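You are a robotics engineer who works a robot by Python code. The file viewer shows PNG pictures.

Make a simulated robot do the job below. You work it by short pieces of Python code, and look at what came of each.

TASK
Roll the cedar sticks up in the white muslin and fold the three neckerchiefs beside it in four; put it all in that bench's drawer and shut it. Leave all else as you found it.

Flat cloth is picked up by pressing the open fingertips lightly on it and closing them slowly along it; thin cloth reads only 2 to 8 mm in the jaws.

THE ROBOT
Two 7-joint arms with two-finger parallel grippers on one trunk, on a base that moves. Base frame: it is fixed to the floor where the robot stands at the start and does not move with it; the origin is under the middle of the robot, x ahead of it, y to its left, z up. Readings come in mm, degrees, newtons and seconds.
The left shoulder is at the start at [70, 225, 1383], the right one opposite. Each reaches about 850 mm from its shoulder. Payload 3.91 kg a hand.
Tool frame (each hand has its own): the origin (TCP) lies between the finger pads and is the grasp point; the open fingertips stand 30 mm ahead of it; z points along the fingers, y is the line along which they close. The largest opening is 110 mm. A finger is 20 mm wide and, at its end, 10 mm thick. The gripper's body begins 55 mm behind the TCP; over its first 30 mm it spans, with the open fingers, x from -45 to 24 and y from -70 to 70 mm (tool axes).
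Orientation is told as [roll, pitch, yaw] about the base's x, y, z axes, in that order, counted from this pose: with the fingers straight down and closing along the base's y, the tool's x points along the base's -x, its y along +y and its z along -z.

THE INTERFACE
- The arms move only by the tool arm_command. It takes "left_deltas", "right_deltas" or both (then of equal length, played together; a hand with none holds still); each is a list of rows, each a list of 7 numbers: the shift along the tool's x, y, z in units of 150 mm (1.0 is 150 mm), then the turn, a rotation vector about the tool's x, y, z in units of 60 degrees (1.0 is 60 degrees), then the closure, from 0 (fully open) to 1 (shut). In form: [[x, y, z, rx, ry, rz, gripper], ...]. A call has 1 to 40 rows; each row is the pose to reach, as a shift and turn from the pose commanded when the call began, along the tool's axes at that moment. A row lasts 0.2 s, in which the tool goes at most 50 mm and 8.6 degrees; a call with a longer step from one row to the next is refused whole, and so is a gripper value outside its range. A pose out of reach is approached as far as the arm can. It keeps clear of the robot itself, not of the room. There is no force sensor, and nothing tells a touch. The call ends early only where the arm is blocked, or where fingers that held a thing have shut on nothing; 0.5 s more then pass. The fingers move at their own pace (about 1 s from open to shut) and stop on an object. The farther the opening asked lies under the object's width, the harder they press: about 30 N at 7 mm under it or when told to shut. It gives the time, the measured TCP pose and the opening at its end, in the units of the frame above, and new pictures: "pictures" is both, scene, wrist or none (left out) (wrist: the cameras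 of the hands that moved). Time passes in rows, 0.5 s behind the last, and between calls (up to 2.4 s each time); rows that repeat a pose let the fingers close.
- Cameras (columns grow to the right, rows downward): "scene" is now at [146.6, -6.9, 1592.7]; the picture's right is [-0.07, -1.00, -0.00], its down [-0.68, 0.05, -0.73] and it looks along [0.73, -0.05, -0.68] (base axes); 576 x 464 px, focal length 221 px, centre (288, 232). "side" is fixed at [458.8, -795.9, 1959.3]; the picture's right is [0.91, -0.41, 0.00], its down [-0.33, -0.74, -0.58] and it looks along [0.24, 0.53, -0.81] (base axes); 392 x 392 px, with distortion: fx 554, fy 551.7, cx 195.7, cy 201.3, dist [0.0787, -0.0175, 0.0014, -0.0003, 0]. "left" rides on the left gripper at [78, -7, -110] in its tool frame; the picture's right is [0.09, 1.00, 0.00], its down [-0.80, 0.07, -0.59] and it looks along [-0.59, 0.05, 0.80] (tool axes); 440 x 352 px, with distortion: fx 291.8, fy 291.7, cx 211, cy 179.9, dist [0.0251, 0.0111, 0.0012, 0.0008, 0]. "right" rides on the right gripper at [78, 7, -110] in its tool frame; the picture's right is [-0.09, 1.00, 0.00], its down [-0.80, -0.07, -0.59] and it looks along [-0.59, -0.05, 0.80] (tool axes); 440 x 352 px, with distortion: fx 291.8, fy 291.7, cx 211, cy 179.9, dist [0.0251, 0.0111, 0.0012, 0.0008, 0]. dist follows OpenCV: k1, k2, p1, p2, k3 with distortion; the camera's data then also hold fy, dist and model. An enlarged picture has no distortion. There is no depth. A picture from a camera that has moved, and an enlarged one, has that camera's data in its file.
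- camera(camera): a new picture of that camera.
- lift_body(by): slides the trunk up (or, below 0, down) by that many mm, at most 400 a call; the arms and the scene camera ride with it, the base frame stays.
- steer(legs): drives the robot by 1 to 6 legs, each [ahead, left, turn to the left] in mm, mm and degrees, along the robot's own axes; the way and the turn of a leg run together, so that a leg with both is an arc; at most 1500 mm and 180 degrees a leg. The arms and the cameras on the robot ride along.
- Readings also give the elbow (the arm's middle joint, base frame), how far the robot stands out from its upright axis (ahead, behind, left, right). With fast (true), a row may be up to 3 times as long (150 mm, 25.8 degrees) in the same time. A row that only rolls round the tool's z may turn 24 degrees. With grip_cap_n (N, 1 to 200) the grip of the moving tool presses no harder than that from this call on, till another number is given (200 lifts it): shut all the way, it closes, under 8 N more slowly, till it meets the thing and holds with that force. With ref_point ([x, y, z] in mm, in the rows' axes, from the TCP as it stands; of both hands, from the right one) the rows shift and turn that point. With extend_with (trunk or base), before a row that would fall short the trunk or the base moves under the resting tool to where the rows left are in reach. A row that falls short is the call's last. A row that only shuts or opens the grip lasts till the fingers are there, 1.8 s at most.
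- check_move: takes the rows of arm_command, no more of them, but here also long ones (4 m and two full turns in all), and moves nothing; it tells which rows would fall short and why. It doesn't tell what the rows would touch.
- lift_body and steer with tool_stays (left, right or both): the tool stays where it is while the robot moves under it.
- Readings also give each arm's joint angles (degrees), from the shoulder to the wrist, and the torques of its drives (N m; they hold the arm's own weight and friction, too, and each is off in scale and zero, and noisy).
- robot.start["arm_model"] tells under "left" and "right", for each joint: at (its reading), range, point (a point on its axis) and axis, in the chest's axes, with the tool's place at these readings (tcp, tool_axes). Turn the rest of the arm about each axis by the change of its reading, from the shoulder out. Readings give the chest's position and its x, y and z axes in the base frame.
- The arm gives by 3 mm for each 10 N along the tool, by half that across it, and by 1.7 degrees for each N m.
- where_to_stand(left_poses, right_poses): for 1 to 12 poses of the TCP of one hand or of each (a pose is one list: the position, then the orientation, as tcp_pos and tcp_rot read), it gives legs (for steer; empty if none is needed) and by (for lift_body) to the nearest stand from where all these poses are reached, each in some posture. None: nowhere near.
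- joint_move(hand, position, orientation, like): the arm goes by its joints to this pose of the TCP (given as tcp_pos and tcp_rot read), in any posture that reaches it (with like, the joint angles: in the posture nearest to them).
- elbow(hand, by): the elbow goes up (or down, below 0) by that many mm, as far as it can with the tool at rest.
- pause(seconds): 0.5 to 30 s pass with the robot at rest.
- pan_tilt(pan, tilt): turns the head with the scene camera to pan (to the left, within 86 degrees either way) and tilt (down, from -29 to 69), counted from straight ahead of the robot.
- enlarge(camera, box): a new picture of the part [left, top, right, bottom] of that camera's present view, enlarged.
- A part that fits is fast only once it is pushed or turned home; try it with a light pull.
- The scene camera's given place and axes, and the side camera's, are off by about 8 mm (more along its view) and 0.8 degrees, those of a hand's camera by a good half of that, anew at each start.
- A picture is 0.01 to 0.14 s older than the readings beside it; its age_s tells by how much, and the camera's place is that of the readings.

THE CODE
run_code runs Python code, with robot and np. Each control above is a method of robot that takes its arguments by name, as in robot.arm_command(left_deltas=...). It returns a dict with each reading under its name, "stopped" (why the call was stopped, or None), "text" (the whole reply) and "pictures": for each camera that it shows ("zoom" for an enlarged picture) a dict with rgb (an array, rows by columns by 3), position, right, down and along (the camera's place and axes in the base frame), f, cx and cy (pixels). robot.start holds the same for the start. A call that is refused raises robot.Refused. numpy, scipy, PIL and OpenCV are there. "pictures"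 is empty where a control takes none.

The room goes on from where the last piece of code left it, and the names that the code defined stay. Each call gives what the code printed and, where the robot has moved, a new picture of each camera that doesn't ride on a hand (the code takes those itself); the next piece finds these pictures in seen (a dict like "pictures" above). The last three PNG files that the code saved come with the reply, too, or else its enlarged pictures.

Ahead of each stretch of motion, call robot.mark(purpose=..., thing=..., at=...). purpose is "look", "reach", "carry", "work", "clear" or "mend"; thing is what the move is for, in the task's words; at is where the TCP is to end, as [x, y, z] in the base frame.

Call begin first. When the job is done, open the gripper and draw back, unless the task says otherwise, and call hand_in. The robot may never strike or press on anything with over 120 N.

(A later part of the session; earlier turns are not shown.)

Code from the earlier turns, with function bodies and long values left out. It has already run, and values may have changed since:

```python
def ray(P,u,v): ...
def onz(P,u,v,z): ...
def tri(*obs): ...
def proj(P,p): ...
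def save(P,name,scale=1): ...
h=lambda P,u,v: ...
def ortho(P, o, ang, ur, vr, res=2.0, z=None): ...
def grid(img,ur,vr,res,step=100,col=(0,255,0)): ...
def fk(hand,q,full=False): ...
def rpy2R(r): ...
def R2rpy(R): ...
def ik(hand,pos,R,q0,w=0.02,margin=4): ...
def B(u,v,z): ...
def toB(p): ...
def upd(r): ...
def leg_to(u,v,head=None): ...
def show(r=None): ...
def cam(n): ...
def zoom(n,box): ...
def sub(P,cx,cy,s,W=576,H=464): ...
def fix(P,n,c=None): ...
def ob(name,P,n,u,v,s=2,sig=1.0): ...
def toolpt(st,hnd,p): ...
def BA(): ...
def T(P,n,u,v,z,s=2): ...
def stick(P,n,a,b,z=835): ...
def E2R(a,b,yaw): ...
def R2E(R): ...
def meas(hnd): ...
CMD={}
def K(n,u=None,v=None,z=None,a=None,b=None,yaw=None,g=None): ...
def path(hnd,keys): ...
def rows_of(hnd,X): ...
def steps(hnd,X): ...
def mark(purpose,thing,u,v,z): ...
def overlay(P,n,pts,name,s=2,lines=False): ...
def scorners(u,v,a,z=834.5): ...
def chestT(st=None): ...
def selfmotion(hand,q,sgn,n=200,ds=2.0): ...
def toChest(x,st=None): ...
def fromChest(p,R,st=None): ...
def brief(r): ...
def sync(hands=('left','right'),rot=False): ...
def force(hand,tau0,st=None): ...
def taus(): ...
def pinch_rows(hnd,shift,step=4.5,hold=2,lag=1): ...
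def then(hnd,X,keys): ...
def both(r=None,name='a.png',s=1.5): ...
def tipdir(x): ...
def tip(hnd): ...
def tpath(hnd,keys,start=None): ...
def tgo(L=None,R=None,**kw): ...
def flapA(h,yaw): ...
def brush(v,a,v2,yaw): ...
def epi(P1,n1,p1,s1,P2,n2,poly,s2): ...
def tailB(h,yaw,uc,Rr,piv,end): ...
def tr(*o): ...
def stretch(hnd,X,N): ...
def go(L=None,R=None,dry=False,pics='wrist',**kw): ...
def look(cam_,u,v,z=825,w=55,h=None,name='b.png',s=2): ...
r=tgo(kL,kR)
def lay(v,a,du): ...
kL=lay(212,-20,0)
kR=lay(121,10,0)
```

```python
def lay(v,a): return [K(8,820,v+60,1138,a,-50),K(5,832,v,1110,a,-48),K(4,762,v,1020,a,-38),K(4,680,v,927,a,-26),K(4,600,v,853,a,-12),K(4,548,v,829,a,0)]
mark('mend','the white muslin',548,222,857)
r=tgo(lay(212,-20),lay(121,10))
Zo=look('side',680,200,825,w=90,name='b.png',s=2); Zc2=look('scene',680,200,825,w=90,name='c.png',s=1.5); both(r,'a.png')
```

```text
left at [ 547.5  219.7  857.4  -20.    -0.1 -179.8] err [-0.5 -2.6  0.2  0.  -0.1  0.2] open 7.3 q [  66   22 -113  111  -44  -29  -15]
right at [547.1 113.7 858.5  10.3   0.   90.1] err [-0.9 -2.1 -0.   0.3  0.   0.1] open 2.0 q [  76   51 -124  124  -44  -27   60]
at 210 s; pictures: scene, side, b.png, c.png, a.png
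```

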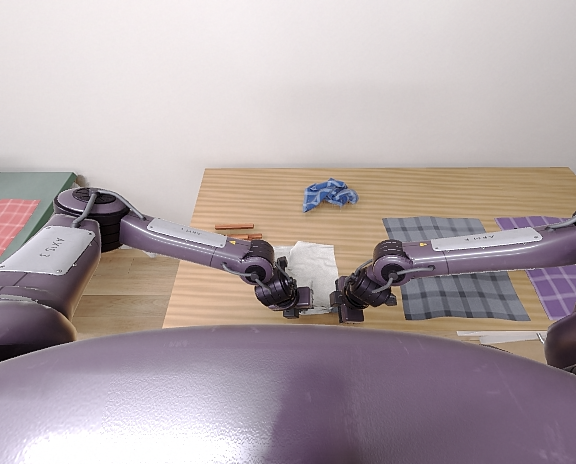

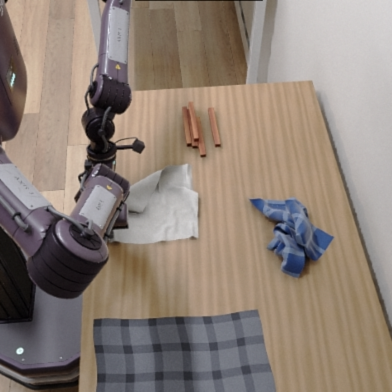

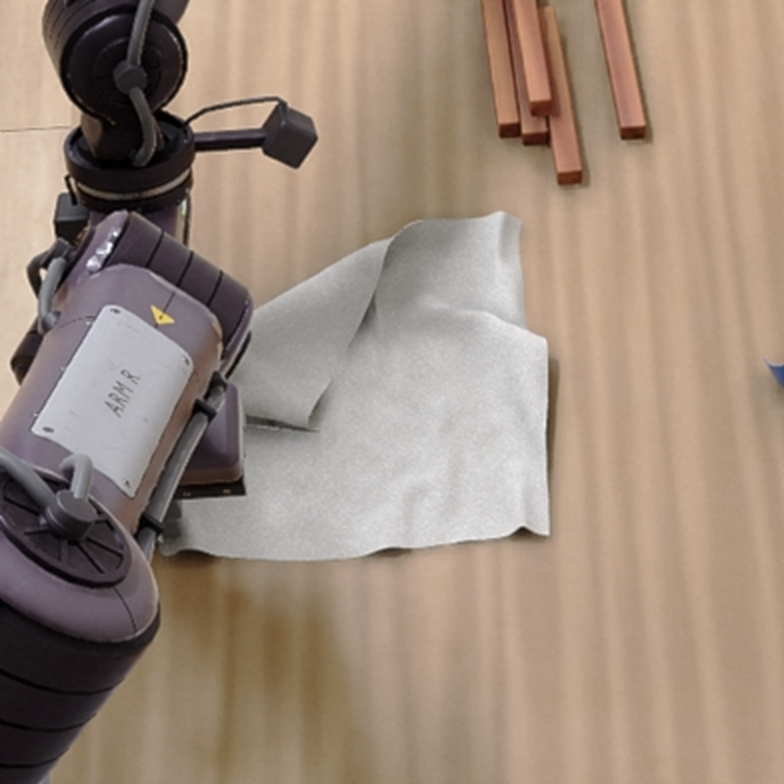

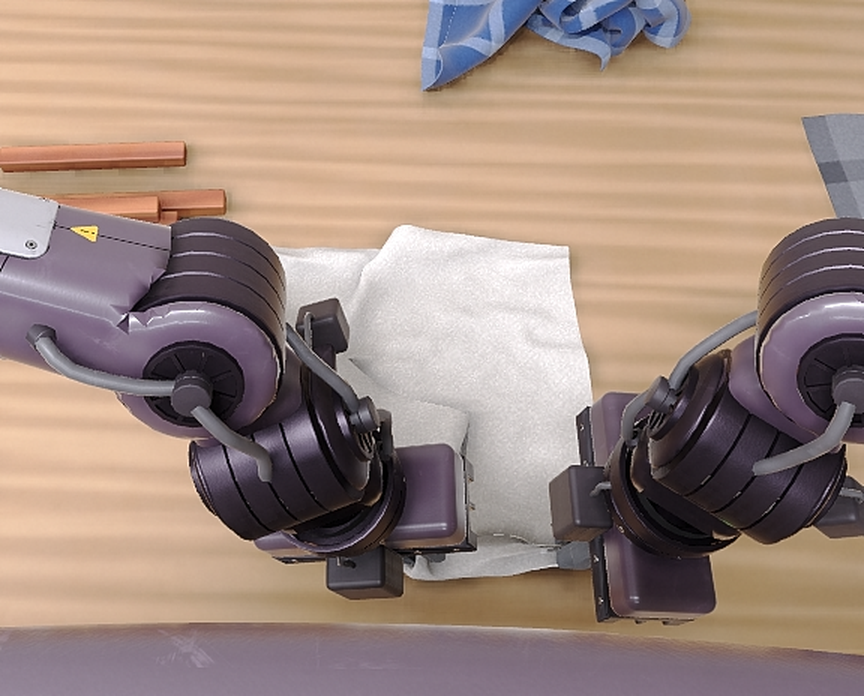

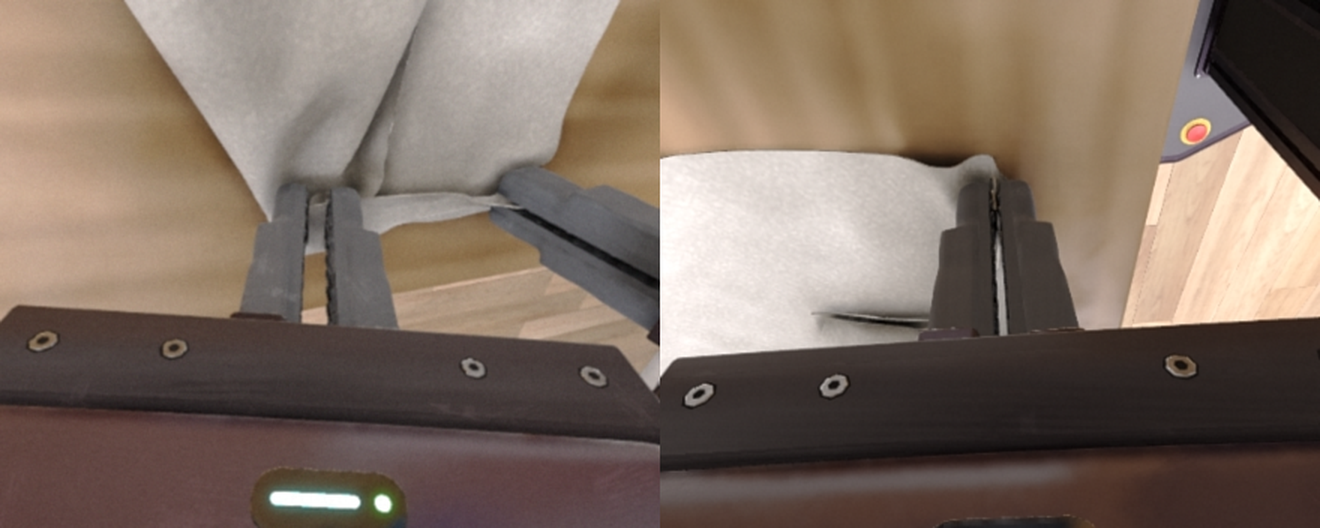

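```python
sync()
print(T(Zo,'side',318,430,828),T(Zc2,'scene',468,410,828,1.5), tr((Zo,'side',318,430,2),(Zc2,'scene',468,410,1.5)))
kL=[K(1,g=24),K(1),K(3,552,218,850),K(7,640,200,865,-10,0,-180,28)]
tgo(kL,dry=True)
mark('mend','the white muslin',640,205,895)
r=tgo(kL); Lp=r['pictures']['left']; save(Lp,'a.png',2)
Zo=look('side',650,200,825,w=45,name='b.png',s=2); Zc2=look('scene',650,200,825,w=60,name='c.png',s=1.5)
```

```text
[635.9 174.8 828. ] [636.2 178.8 828. ] (array([636.6, 178. , 824.2]), array([1., 1.]))
12 rows {'left': (np.float64(19.0), np.float64(2.1))}
every row is in reach
left at [ 641.8  208.1  893.8  -10.1    0.2 -179.8] err [ 1.8  2.8 -0.7 -0.1  0.2  0.2] open 27.4 q [  75   12 -106   97  -62  -16   -9]
at 214 s; pictures: scene, side, a.png, b.png, c.png
```

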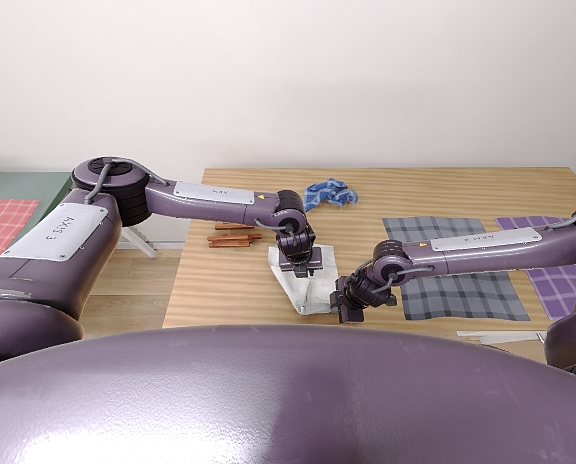

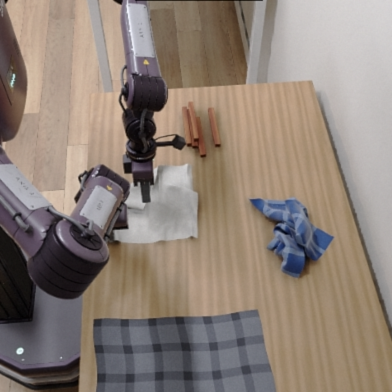

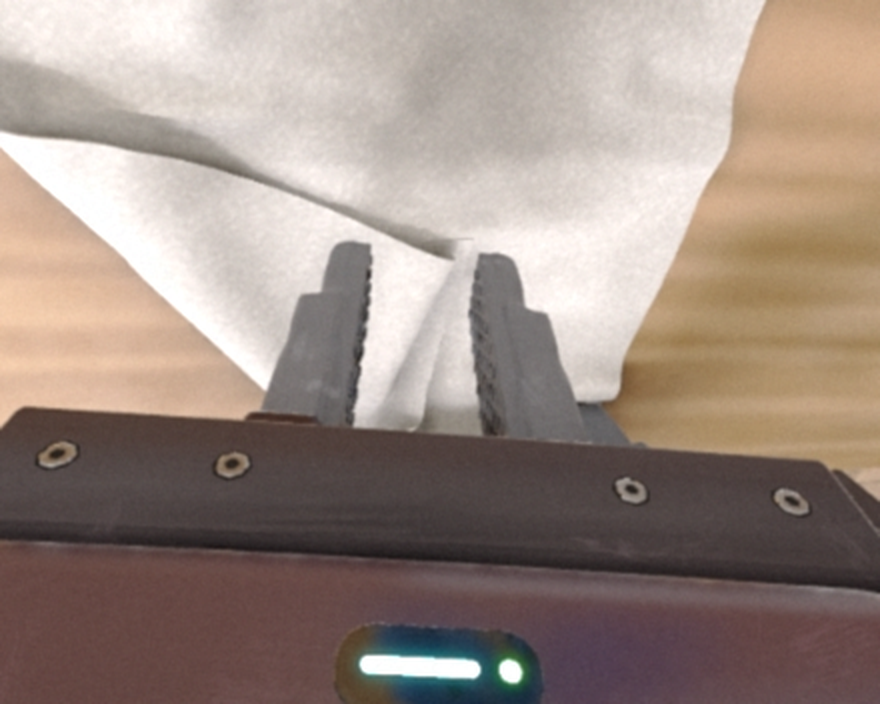

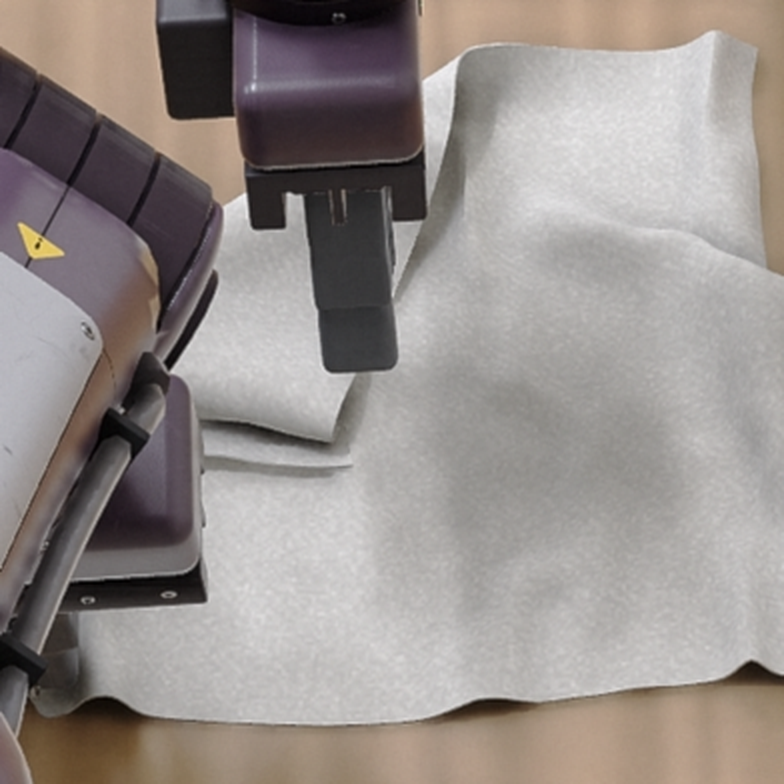

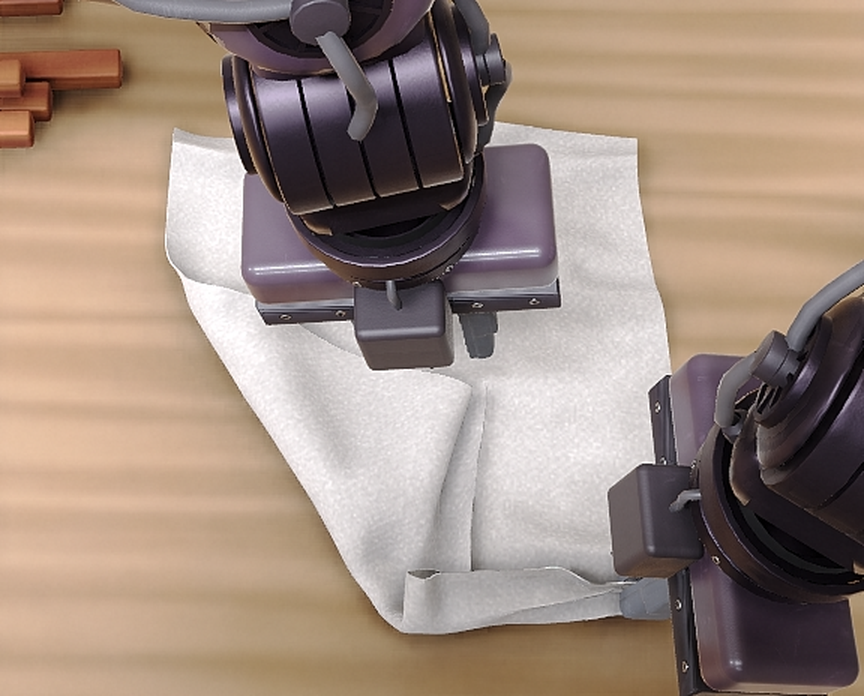

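```python
sync()
print(tr((Zo,'side',352,464,2),(Zc2,'scene',487,381,1.5),(Lp,'left',474,239,2)), tr((Zo,'side',333,441,2),(Lp,'left',453,259,2)))
X=tpath('left',[K(3,626,183,838,-3,0,-180,28),K(3,624,181,823.0,0)])
c=CMD['left']; CMD['left']=X[-1].copy(); Y=pinch_rows('left',(0,0),step=6); CMD['left']=c
X=np.vstack([X,Y]); X=np.vstack([X,tpath('left',[K(3,620,190,850)],X[-1])])
go(X,dry=True)
mark('mend','the white muslin',620,190,880)
r=go(X); save(r['pictures']['left'],'a.png',1.5); Zc2=look('scene',650,200,825,w=60,name='c.png',s=1.5)
```

```text
(array([636.4, 177.4, 826.5]), array([0.3, 0.7, 0.5])) (array([630.8, 183.8, 829.4]), array([0.6, 0.6]))
16 rows {'left': (np.float64(17.1), np.float64(3.1))}
every row is in reach
left at [619.1 190.2 880.2  -0.1  -0.3 179.9] err [ -0.9   0.2   0.2  -0.1  -0.3 359.9] open 2.0 q [  75    0 -108   89  -71  -16   -1]
at 224 s; pictures: scene, side, a.png, c.png
```

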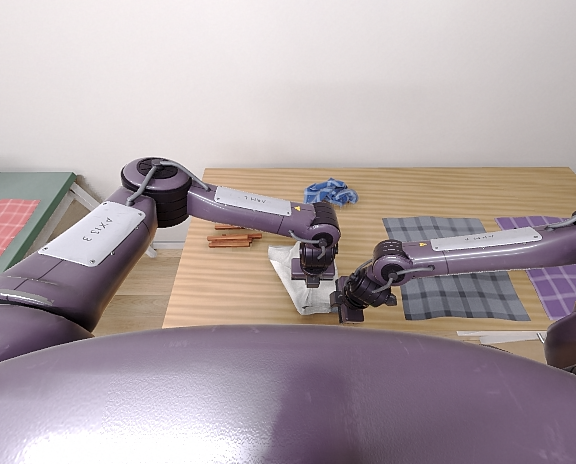

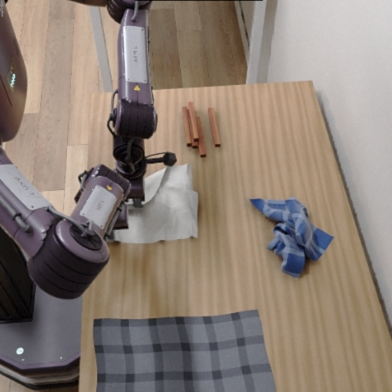

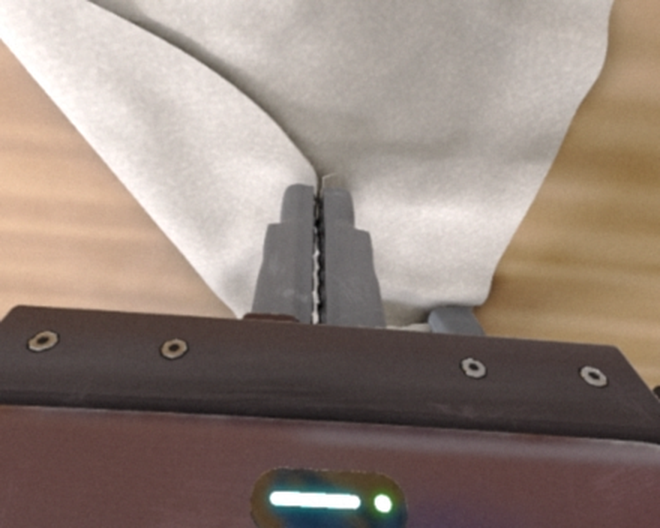

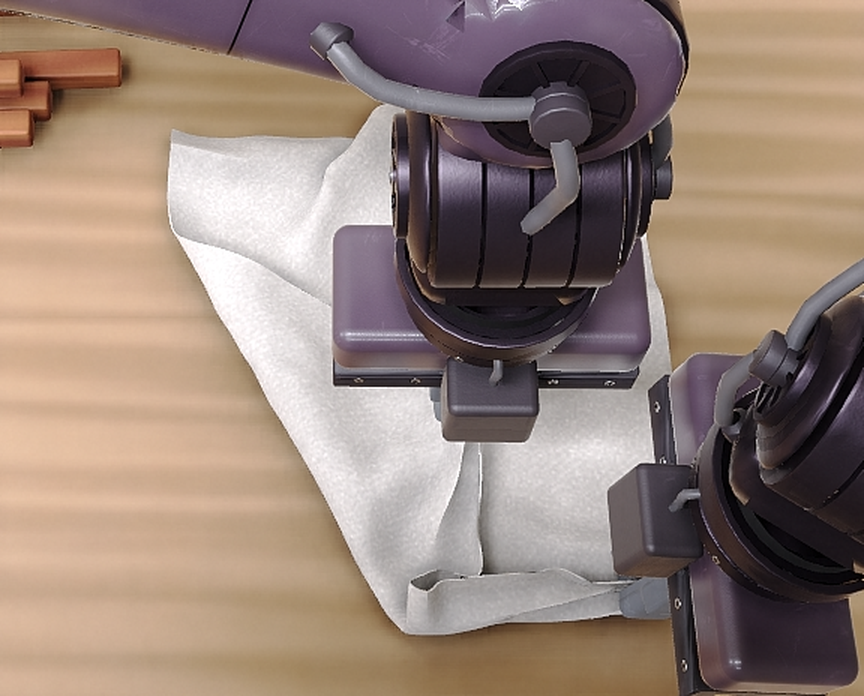

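```python
kL=[K(6,595,255,905,0,-6,-145),K(6,665,298,985,0,-22,-105),K(6,790,309,1112,0,-48,-90),K(3,815,310,1105,0,-48),K(4,750,310,1020,0,-38),K(4,668,310,927,0,-26),K(4,590,310,853,0,-12),K(4,538,310,826,0,0)]
kR=[K(6,575,108,885,6,-6),K(6,660,101,982,2,-22),K(6,790,98,1112,0,-48),K(3,815,97,1105,0,-48),K(4,750,97,1020,0,-38),K(4,668,97,927,0,-26),K(4,590,97,853,0,-12),K(4,538,97,826,0,0)]
tgo(kL,kR,dry=True)
mark('mend','the white muslin',538,310,856)
r=tgo(kL,kR); both(r,'a.png')
Zo=look('side',680,200,825,w=90,name='b.png',s=2); Zc2=look('scene',680,200,825,w=90,name='c.png',s=1.5)
```

```text
37 rows {'left': (np.float64(34.6), np.float64(8.1)), 'right': (np.float64(35.4), np.float64(5.8))}
every row is in reach
left at [537.6 310.1 857.8   0.2  -0.3 -89.9] err [-0.4  0.1  1.8  0.2 -0.3  0.1] open 2.0 q [  83   12 -129  116  -56  -23   99]
right at [539.2  98.6 856.5  -0.    0.   90.1] err [ 1.2  1.6  0.5 -0.   0.   0.1] open 2.0 q [  76   43 -124  124  -56  -32   75]
at 233 s; pictures: scene, side, a.png, b.png, c.png
```

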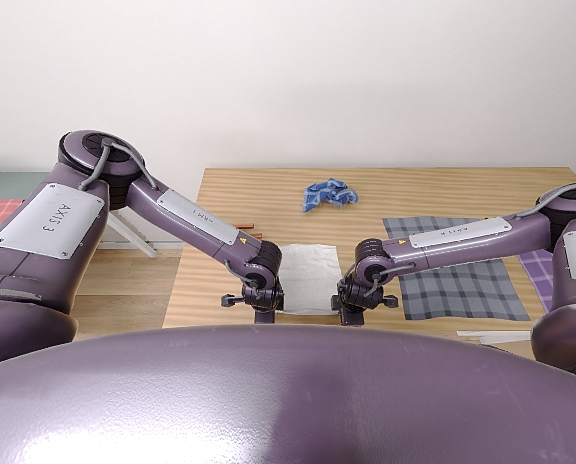

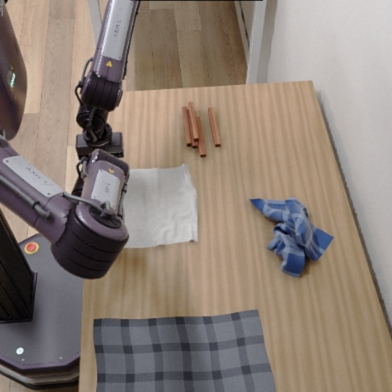

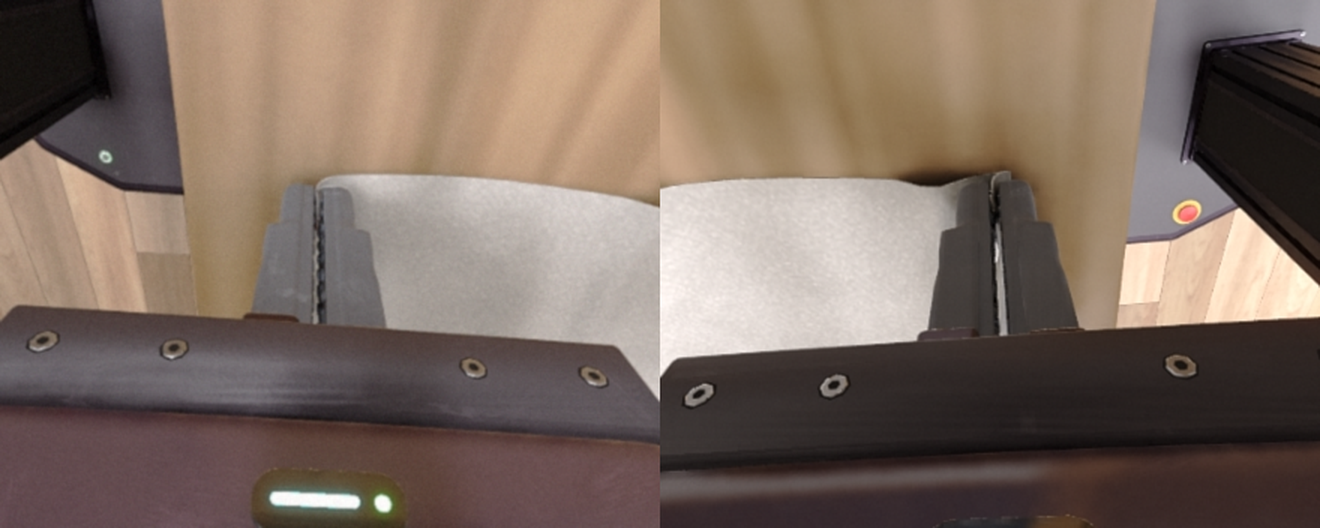

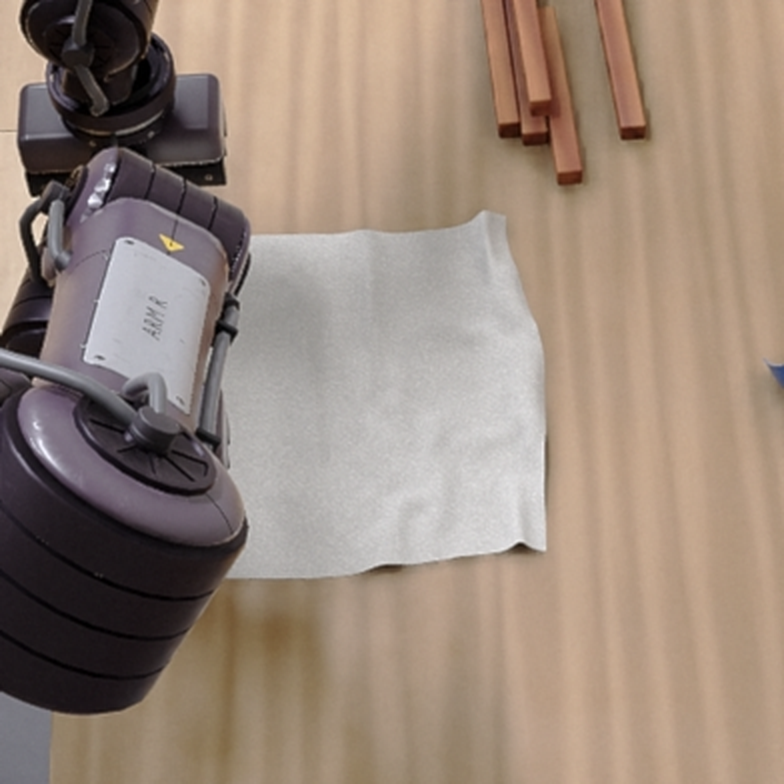

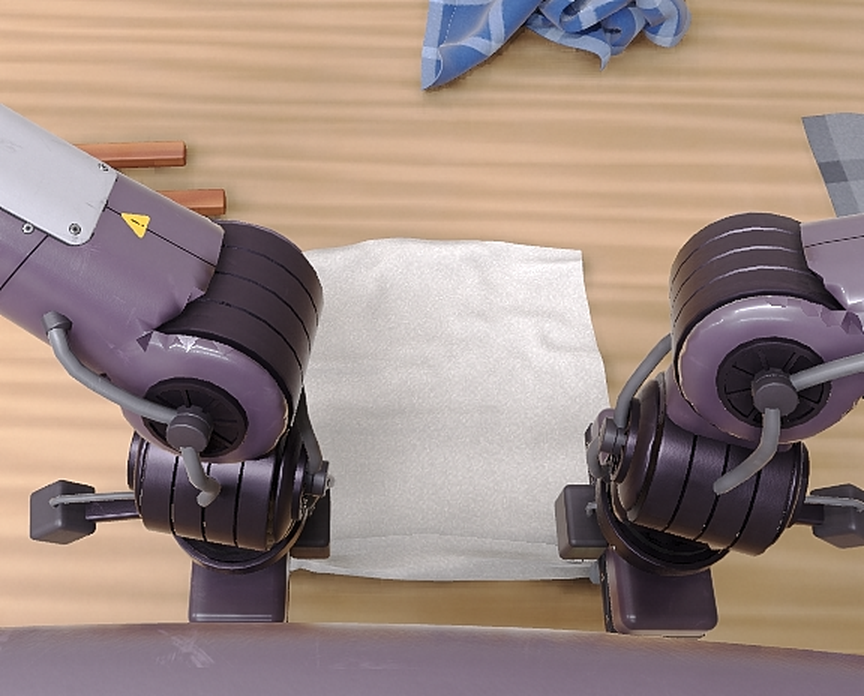

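```python
sync()
def unhem(v0,s): return [K(2,538,v0,823.6),K(1,g=16),K(1),K(4,528,v0+s*40,823.2,s*6,g=24),K(5,492,v0+s*46,823.2,s*7),K(3,490,v0+s*35,860,s*4)]
kL=unhem(310,-1)+[K(8,640,430,880,0,0,-88,40)]; kR=unhem(98,1)+[K(8,620,20,880,0,0,90,24)]
tgo(kL,kR,dry=True)
mark('mend','the white muslin',490,275,890)
r=tgo(kL,kR)
Zo=look('side',680,300,825,w=100,name='b.png',s=2); Zc2=look('scene',680,280,825,w=100,name='c.png',s=2)
```

```text
24 rows {'left': (np.float64(38.8), np.float64(2.1)), 'right': (np.float64(31.0), np.float64(2.0))}
every row is in reach
left at [639.7 430.5 908.3   0.2  -0.2 -88.1] err [-0.3  0.5 -1.7  0.2 -0.2 -0.1] open 40.9 q [  94   41 -127  117  -58  -12   74]
right at [620.   20.1 910.   -0.1  -0.   90.2] err [-0.   0.1  0.  -0.1 -0.   0.2] open 24.1 q [  90   59 -123  121  -61  -17   58]
at 239 s; pictures: scene, side, b.png, c.png
```

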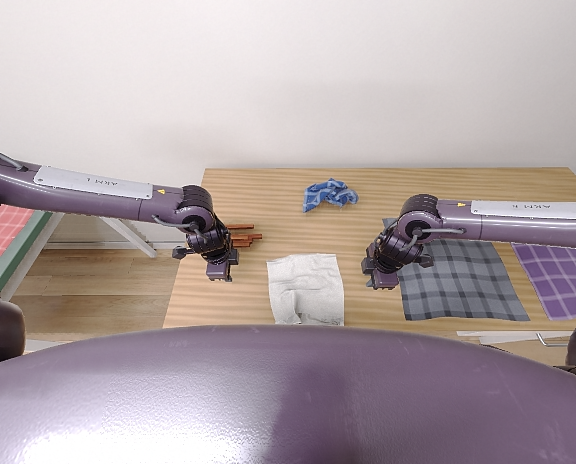

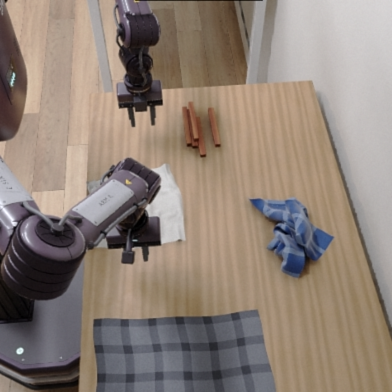

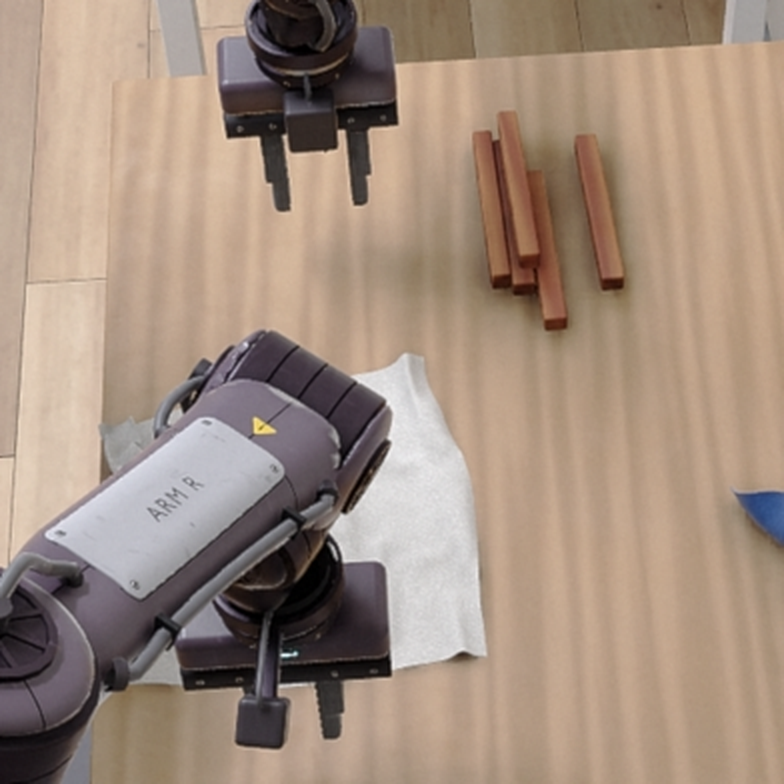

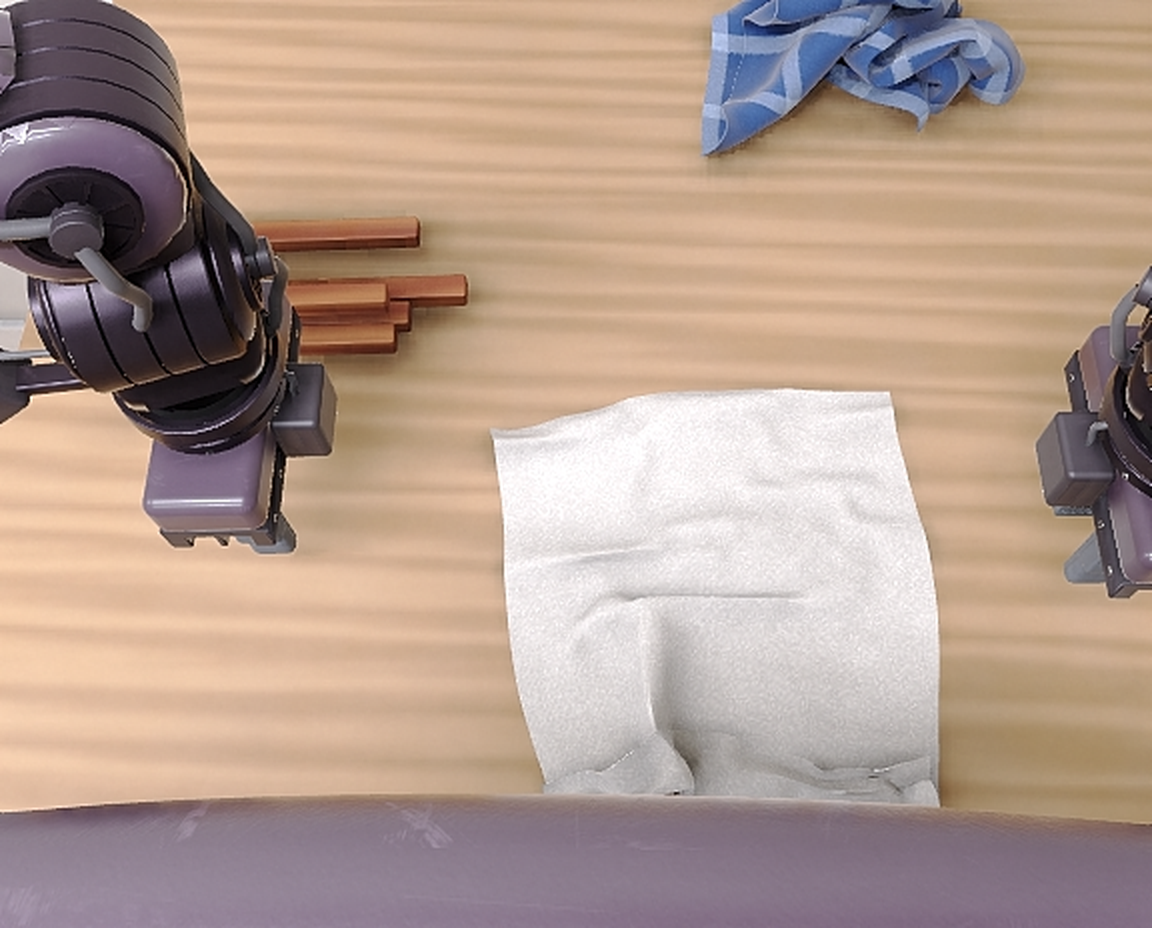

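```python
Lp=cam('left'); Rp=cam('right'); save(Rp,'a.png',2); save(Lp,'b.png',2)
Zc2=look('scene',540,200,825,w=48,name='c.png',s=2)
```

```text
at 239 s; pictures: a.png, b.png, c.png
```

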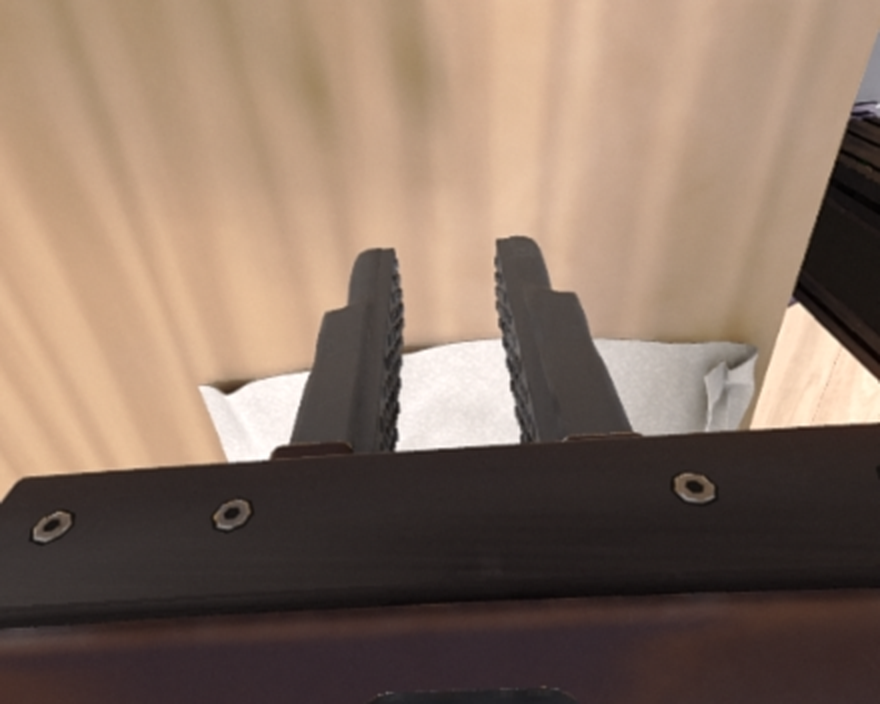

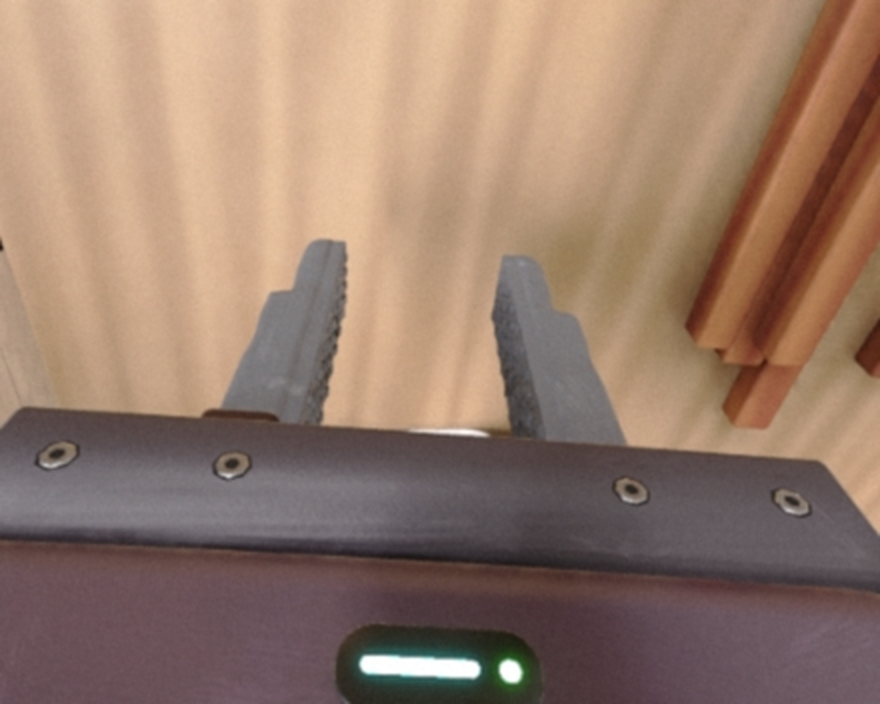

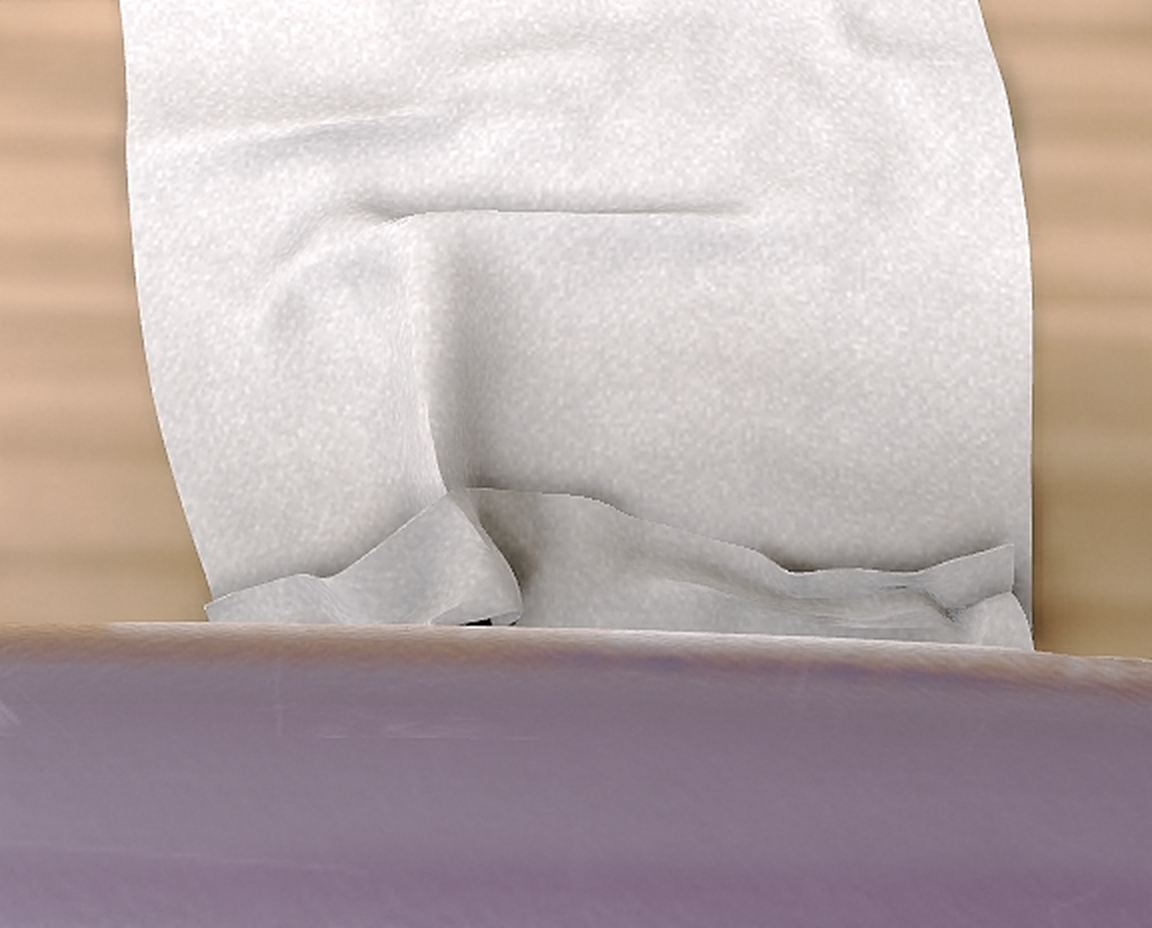

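```python
Zc2=look('scene',680,280,825,w=100,name='c.png',s=2)
for p in [(492,430),(525,432),(890,392),(860,392)]: print(T(Zc2,'scene',*p,823))
sync()
def relay(v,yaw): return [K(5,670,v,900,0,0,yaw),K(5,635,v,1000,0,-10),K(5,620,v,1105,0,-22),K(2,615,v,1100,0,-22),K(4,690,v,1015,0,-15),K(4,770,v,925,0,-8),K(4,835,v,855,0,0),K(3,866,v,824,0,0)]
tgo([K(6,700,305,850,0,0,-90,24),K(3,z=821)]+relay(305,-90),[K(6,715,100,850,0,0,90,24),K(3,z=821)]+relay(95,90),dry=True)
```

```text
[702.4 331.1 823. ]
[701.4 311.7 823. ]
[729.3  95.5 823. ]
[729.1 113.4 823. ]
(sub-sampled from 41 )
40 rows {'left': (np.float64(53.7), np.float64(6.2)), 'right': (np.float64(53.7), np.float64(6.2))}
right hand would fall short: row 21, 22, 23, 24, 25, 26 (row 21: joint 4, 5 at its end (1 is at the shoulder); short by 26.0 mm and 3.0 degrees; another posture of the arm reaches the last pose; with extend_with the robot looks for a place from which the rows are in reach)
at 239 s; pictures: scene, side, c.png
```

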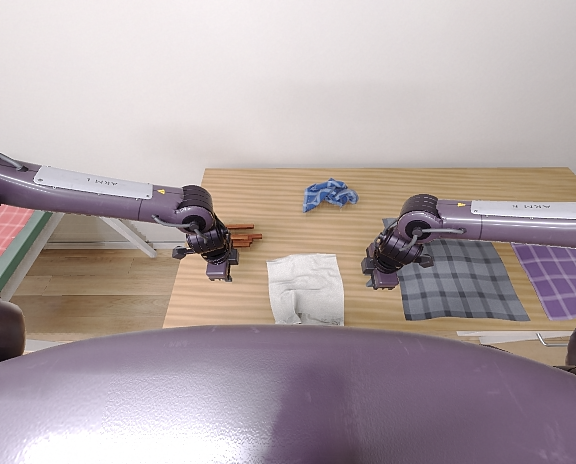

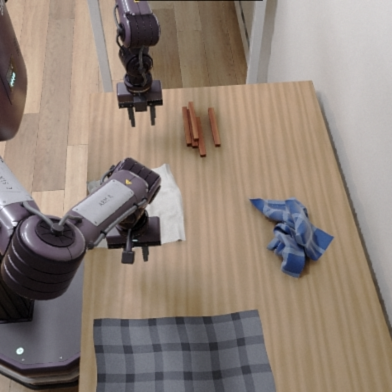

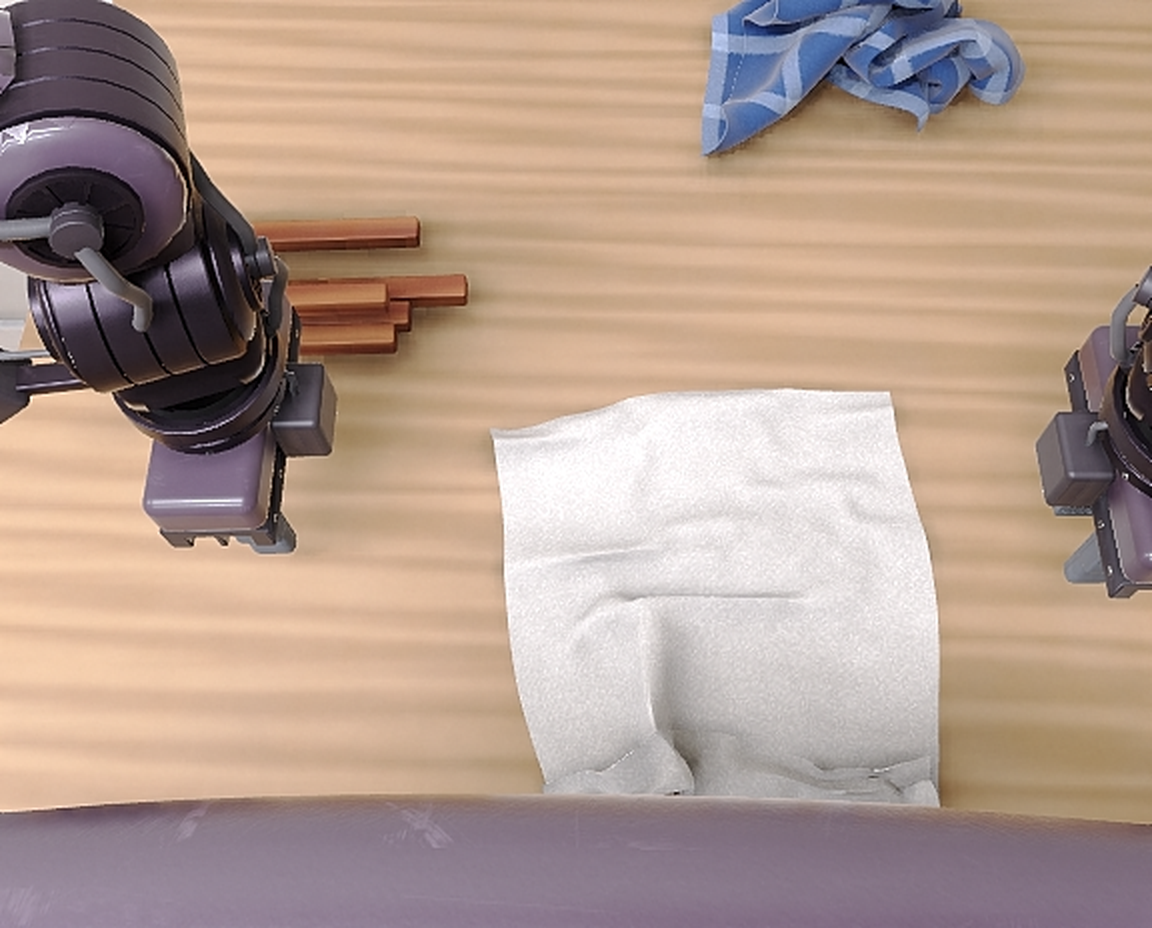

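```python
def relay(v,yaw,a,uh,b,zt=1100): return [K(5,680,v,900,a/3,b/4,yaw),K(5,uh+15,v,1000,a*.7,b*.6),K(5,uh,v,zt,a,b),K(4,uh+65,v,1015,a*.7,b*.7),K(4,uh+140,v,925,a*.4,b*.3),K(4,uh+200,v,855,0,0),K(3,uh+232,v,824,0,0)]
for a,uh,b in [(0,640,0),(0,640,-12),(15,640,-15),(30,640,-20),(45,630,-20),(25,640,0)]:
    print(a,uh,b); tgo([K(6,700,305,850,0,0,-90,24),K(3,z=821)]+relay(310,-90,-a,uh,b),[K(6,715,100,850,0,0,90,24),K(3,z=821)]+relay(100,90,a,uh,b),dry=True)
```

```text
0 640 0
39 rows {'left': (np.float64(35.0), np.float64(0.5)), 'right': (np.float64(35.0), np.float64(0.0))}
every row is in reach
0 640 -12
39 rows {'left': (np.float64(35.3), np.float64(1.3)), 'right': (np.float64(35.3), np.float64(1.3))}
every row is in reach
15 640 -15
39 rows {'left': (np.float64(35.2), np.float64(2.5)), 'right': (np.float64(35.2), np.float64(2.5))}
every row is in reach
30 640 -20
39 rows {'left': (np.float64(35.0), np.float64(4.4)), 'right': (np.float64(35.0), np.float64(4.4))}
left hand would fall short: row 23, 24 (row 23: joint 4 at its end (1 is at the shoulder); short by 6.0 mm and 1.0 degrees; another posture of the arm reaches the last pose; with extend_with the robot looks for a place from which the rows are in reach)
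right hand would fall short: row 22, 23, 24, 25 (row 22: joint 4 at its end (1 is at the shoulder); short by 12.0 mm and 2.0 degrees; another posture of the arm reaches the last pose; with extend_with the robot looks for a place from which the rows are in reach)
45 630 -20
39 rows {'left': (np.float64(34.4), np.float64(6.3)), 'right': (np.float64(34.4), np.float64(6.3))}
left hand would fall short: row 22, 23, 24, 25 (row 22: joint 4 at its end (1 is at the shoulder); short by 12.0 mm and 2.0 degrees; another posture of the arm reaches the last pose; with extend_with the robot looks for a place from which the rows are in reach)
right hand would fall short: row 23, 24, 25 (row 23: joint 3, 4 at its end (1 is at the shoulder); short by 8.0 mm and 1.0 degrees; another posture of the arm reaches the last pose; with extend_with the robot looks for a place from which the rows are in reach)
25 640 0
39 rows {'left': (np.float64(34.7), np.float64(3.3)), 'right': (np.float64(34.7), np.float64(3.3))}
every row is in reach
at 239 s; pictures: scene, side
```

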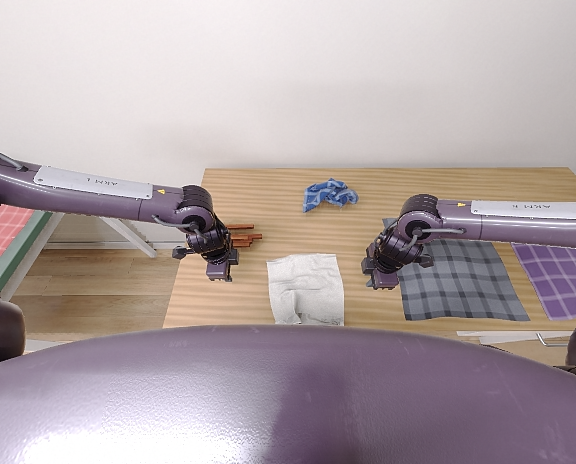

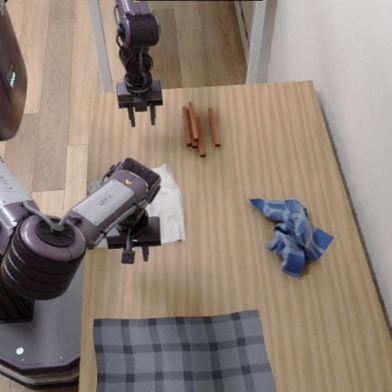

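```python
def seq(h,*parts):
    """parts: ('t',keys) tip path, ('p',shift[,step]) pinch"""
    X=np.zeros((0,7)); c=CMD[h]
    for p in parts:
        if len(X): CMD[h]=X[-1].copy()
        Y=tpath(h,p[1]) if p[0]=='t' else pinch_rows(h,p[1],step=p[2] if len(p)>2 else 5,lag=0)
        X=np.vstack([X,Y])
    CMD[h]=c; return X
ZP=819.7
XL=seq('left',('t',[K(6,683,320,845,0,0,-90,22),K(3,685,316,ZP)]),('p',(-8,0)),('t',[K(2,z=830)]))
XR=seq('right',('t',[K(6,708,106,845,0,0,90,22),K(3,712,110,ZP)]),('p',(-8,0)),('t',[K(2,z=830)]))
mark('mend','the white muslin',640,313,1130)
r=go(XL,XR,pics=None)
if min(r['left_opening'],r['right_opening'])>1.2:
    up=lambda v:[K(4,675,v,900),K(4,652,v,1000),K(5,640,v,1102)]
    r=tgo(up(313),up(103)); both(r,'a.png')
Zo=look('side',640,200,930,w=90,name='b.png',s=2); Zc2=look('scene',640,200,900,w=90,name='c.png',s=1.5)
```

```text
left at [677.2 315.9 860.   -0.1   0.1 -90.1] err [ 0.2 -0.1  0.  -0.1  0.1 -0.1] open 1.7 q [  84   16 -122   96  -57   -9   78]
right at [704.2 109.9 859.4   0.   -0.1  90.1] err [ 0.2 -0.1 -0.6  0.  -0.1  0.1] open 1.7 q [  82   33 -118   97  -58  -11   62]
left at [ 639.6  312.3 1132.3    0.     0.1  -90.1] err [-0.4 -0.7  0.3  0.   0.1 -0.1] open 1.7 q [ 123   24 -107  123  -71   23   98]
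right at [ 639.8  103.2 1131.3    0.    -0.1   90.2] err [-0.2  0.2 -0.7  0.  -0.1  0.2] open 1.7 q [ 130   44 -117  132  -72   22   85]
at 247 s; pictures: scene, side, a.png, b.png, c.png
```

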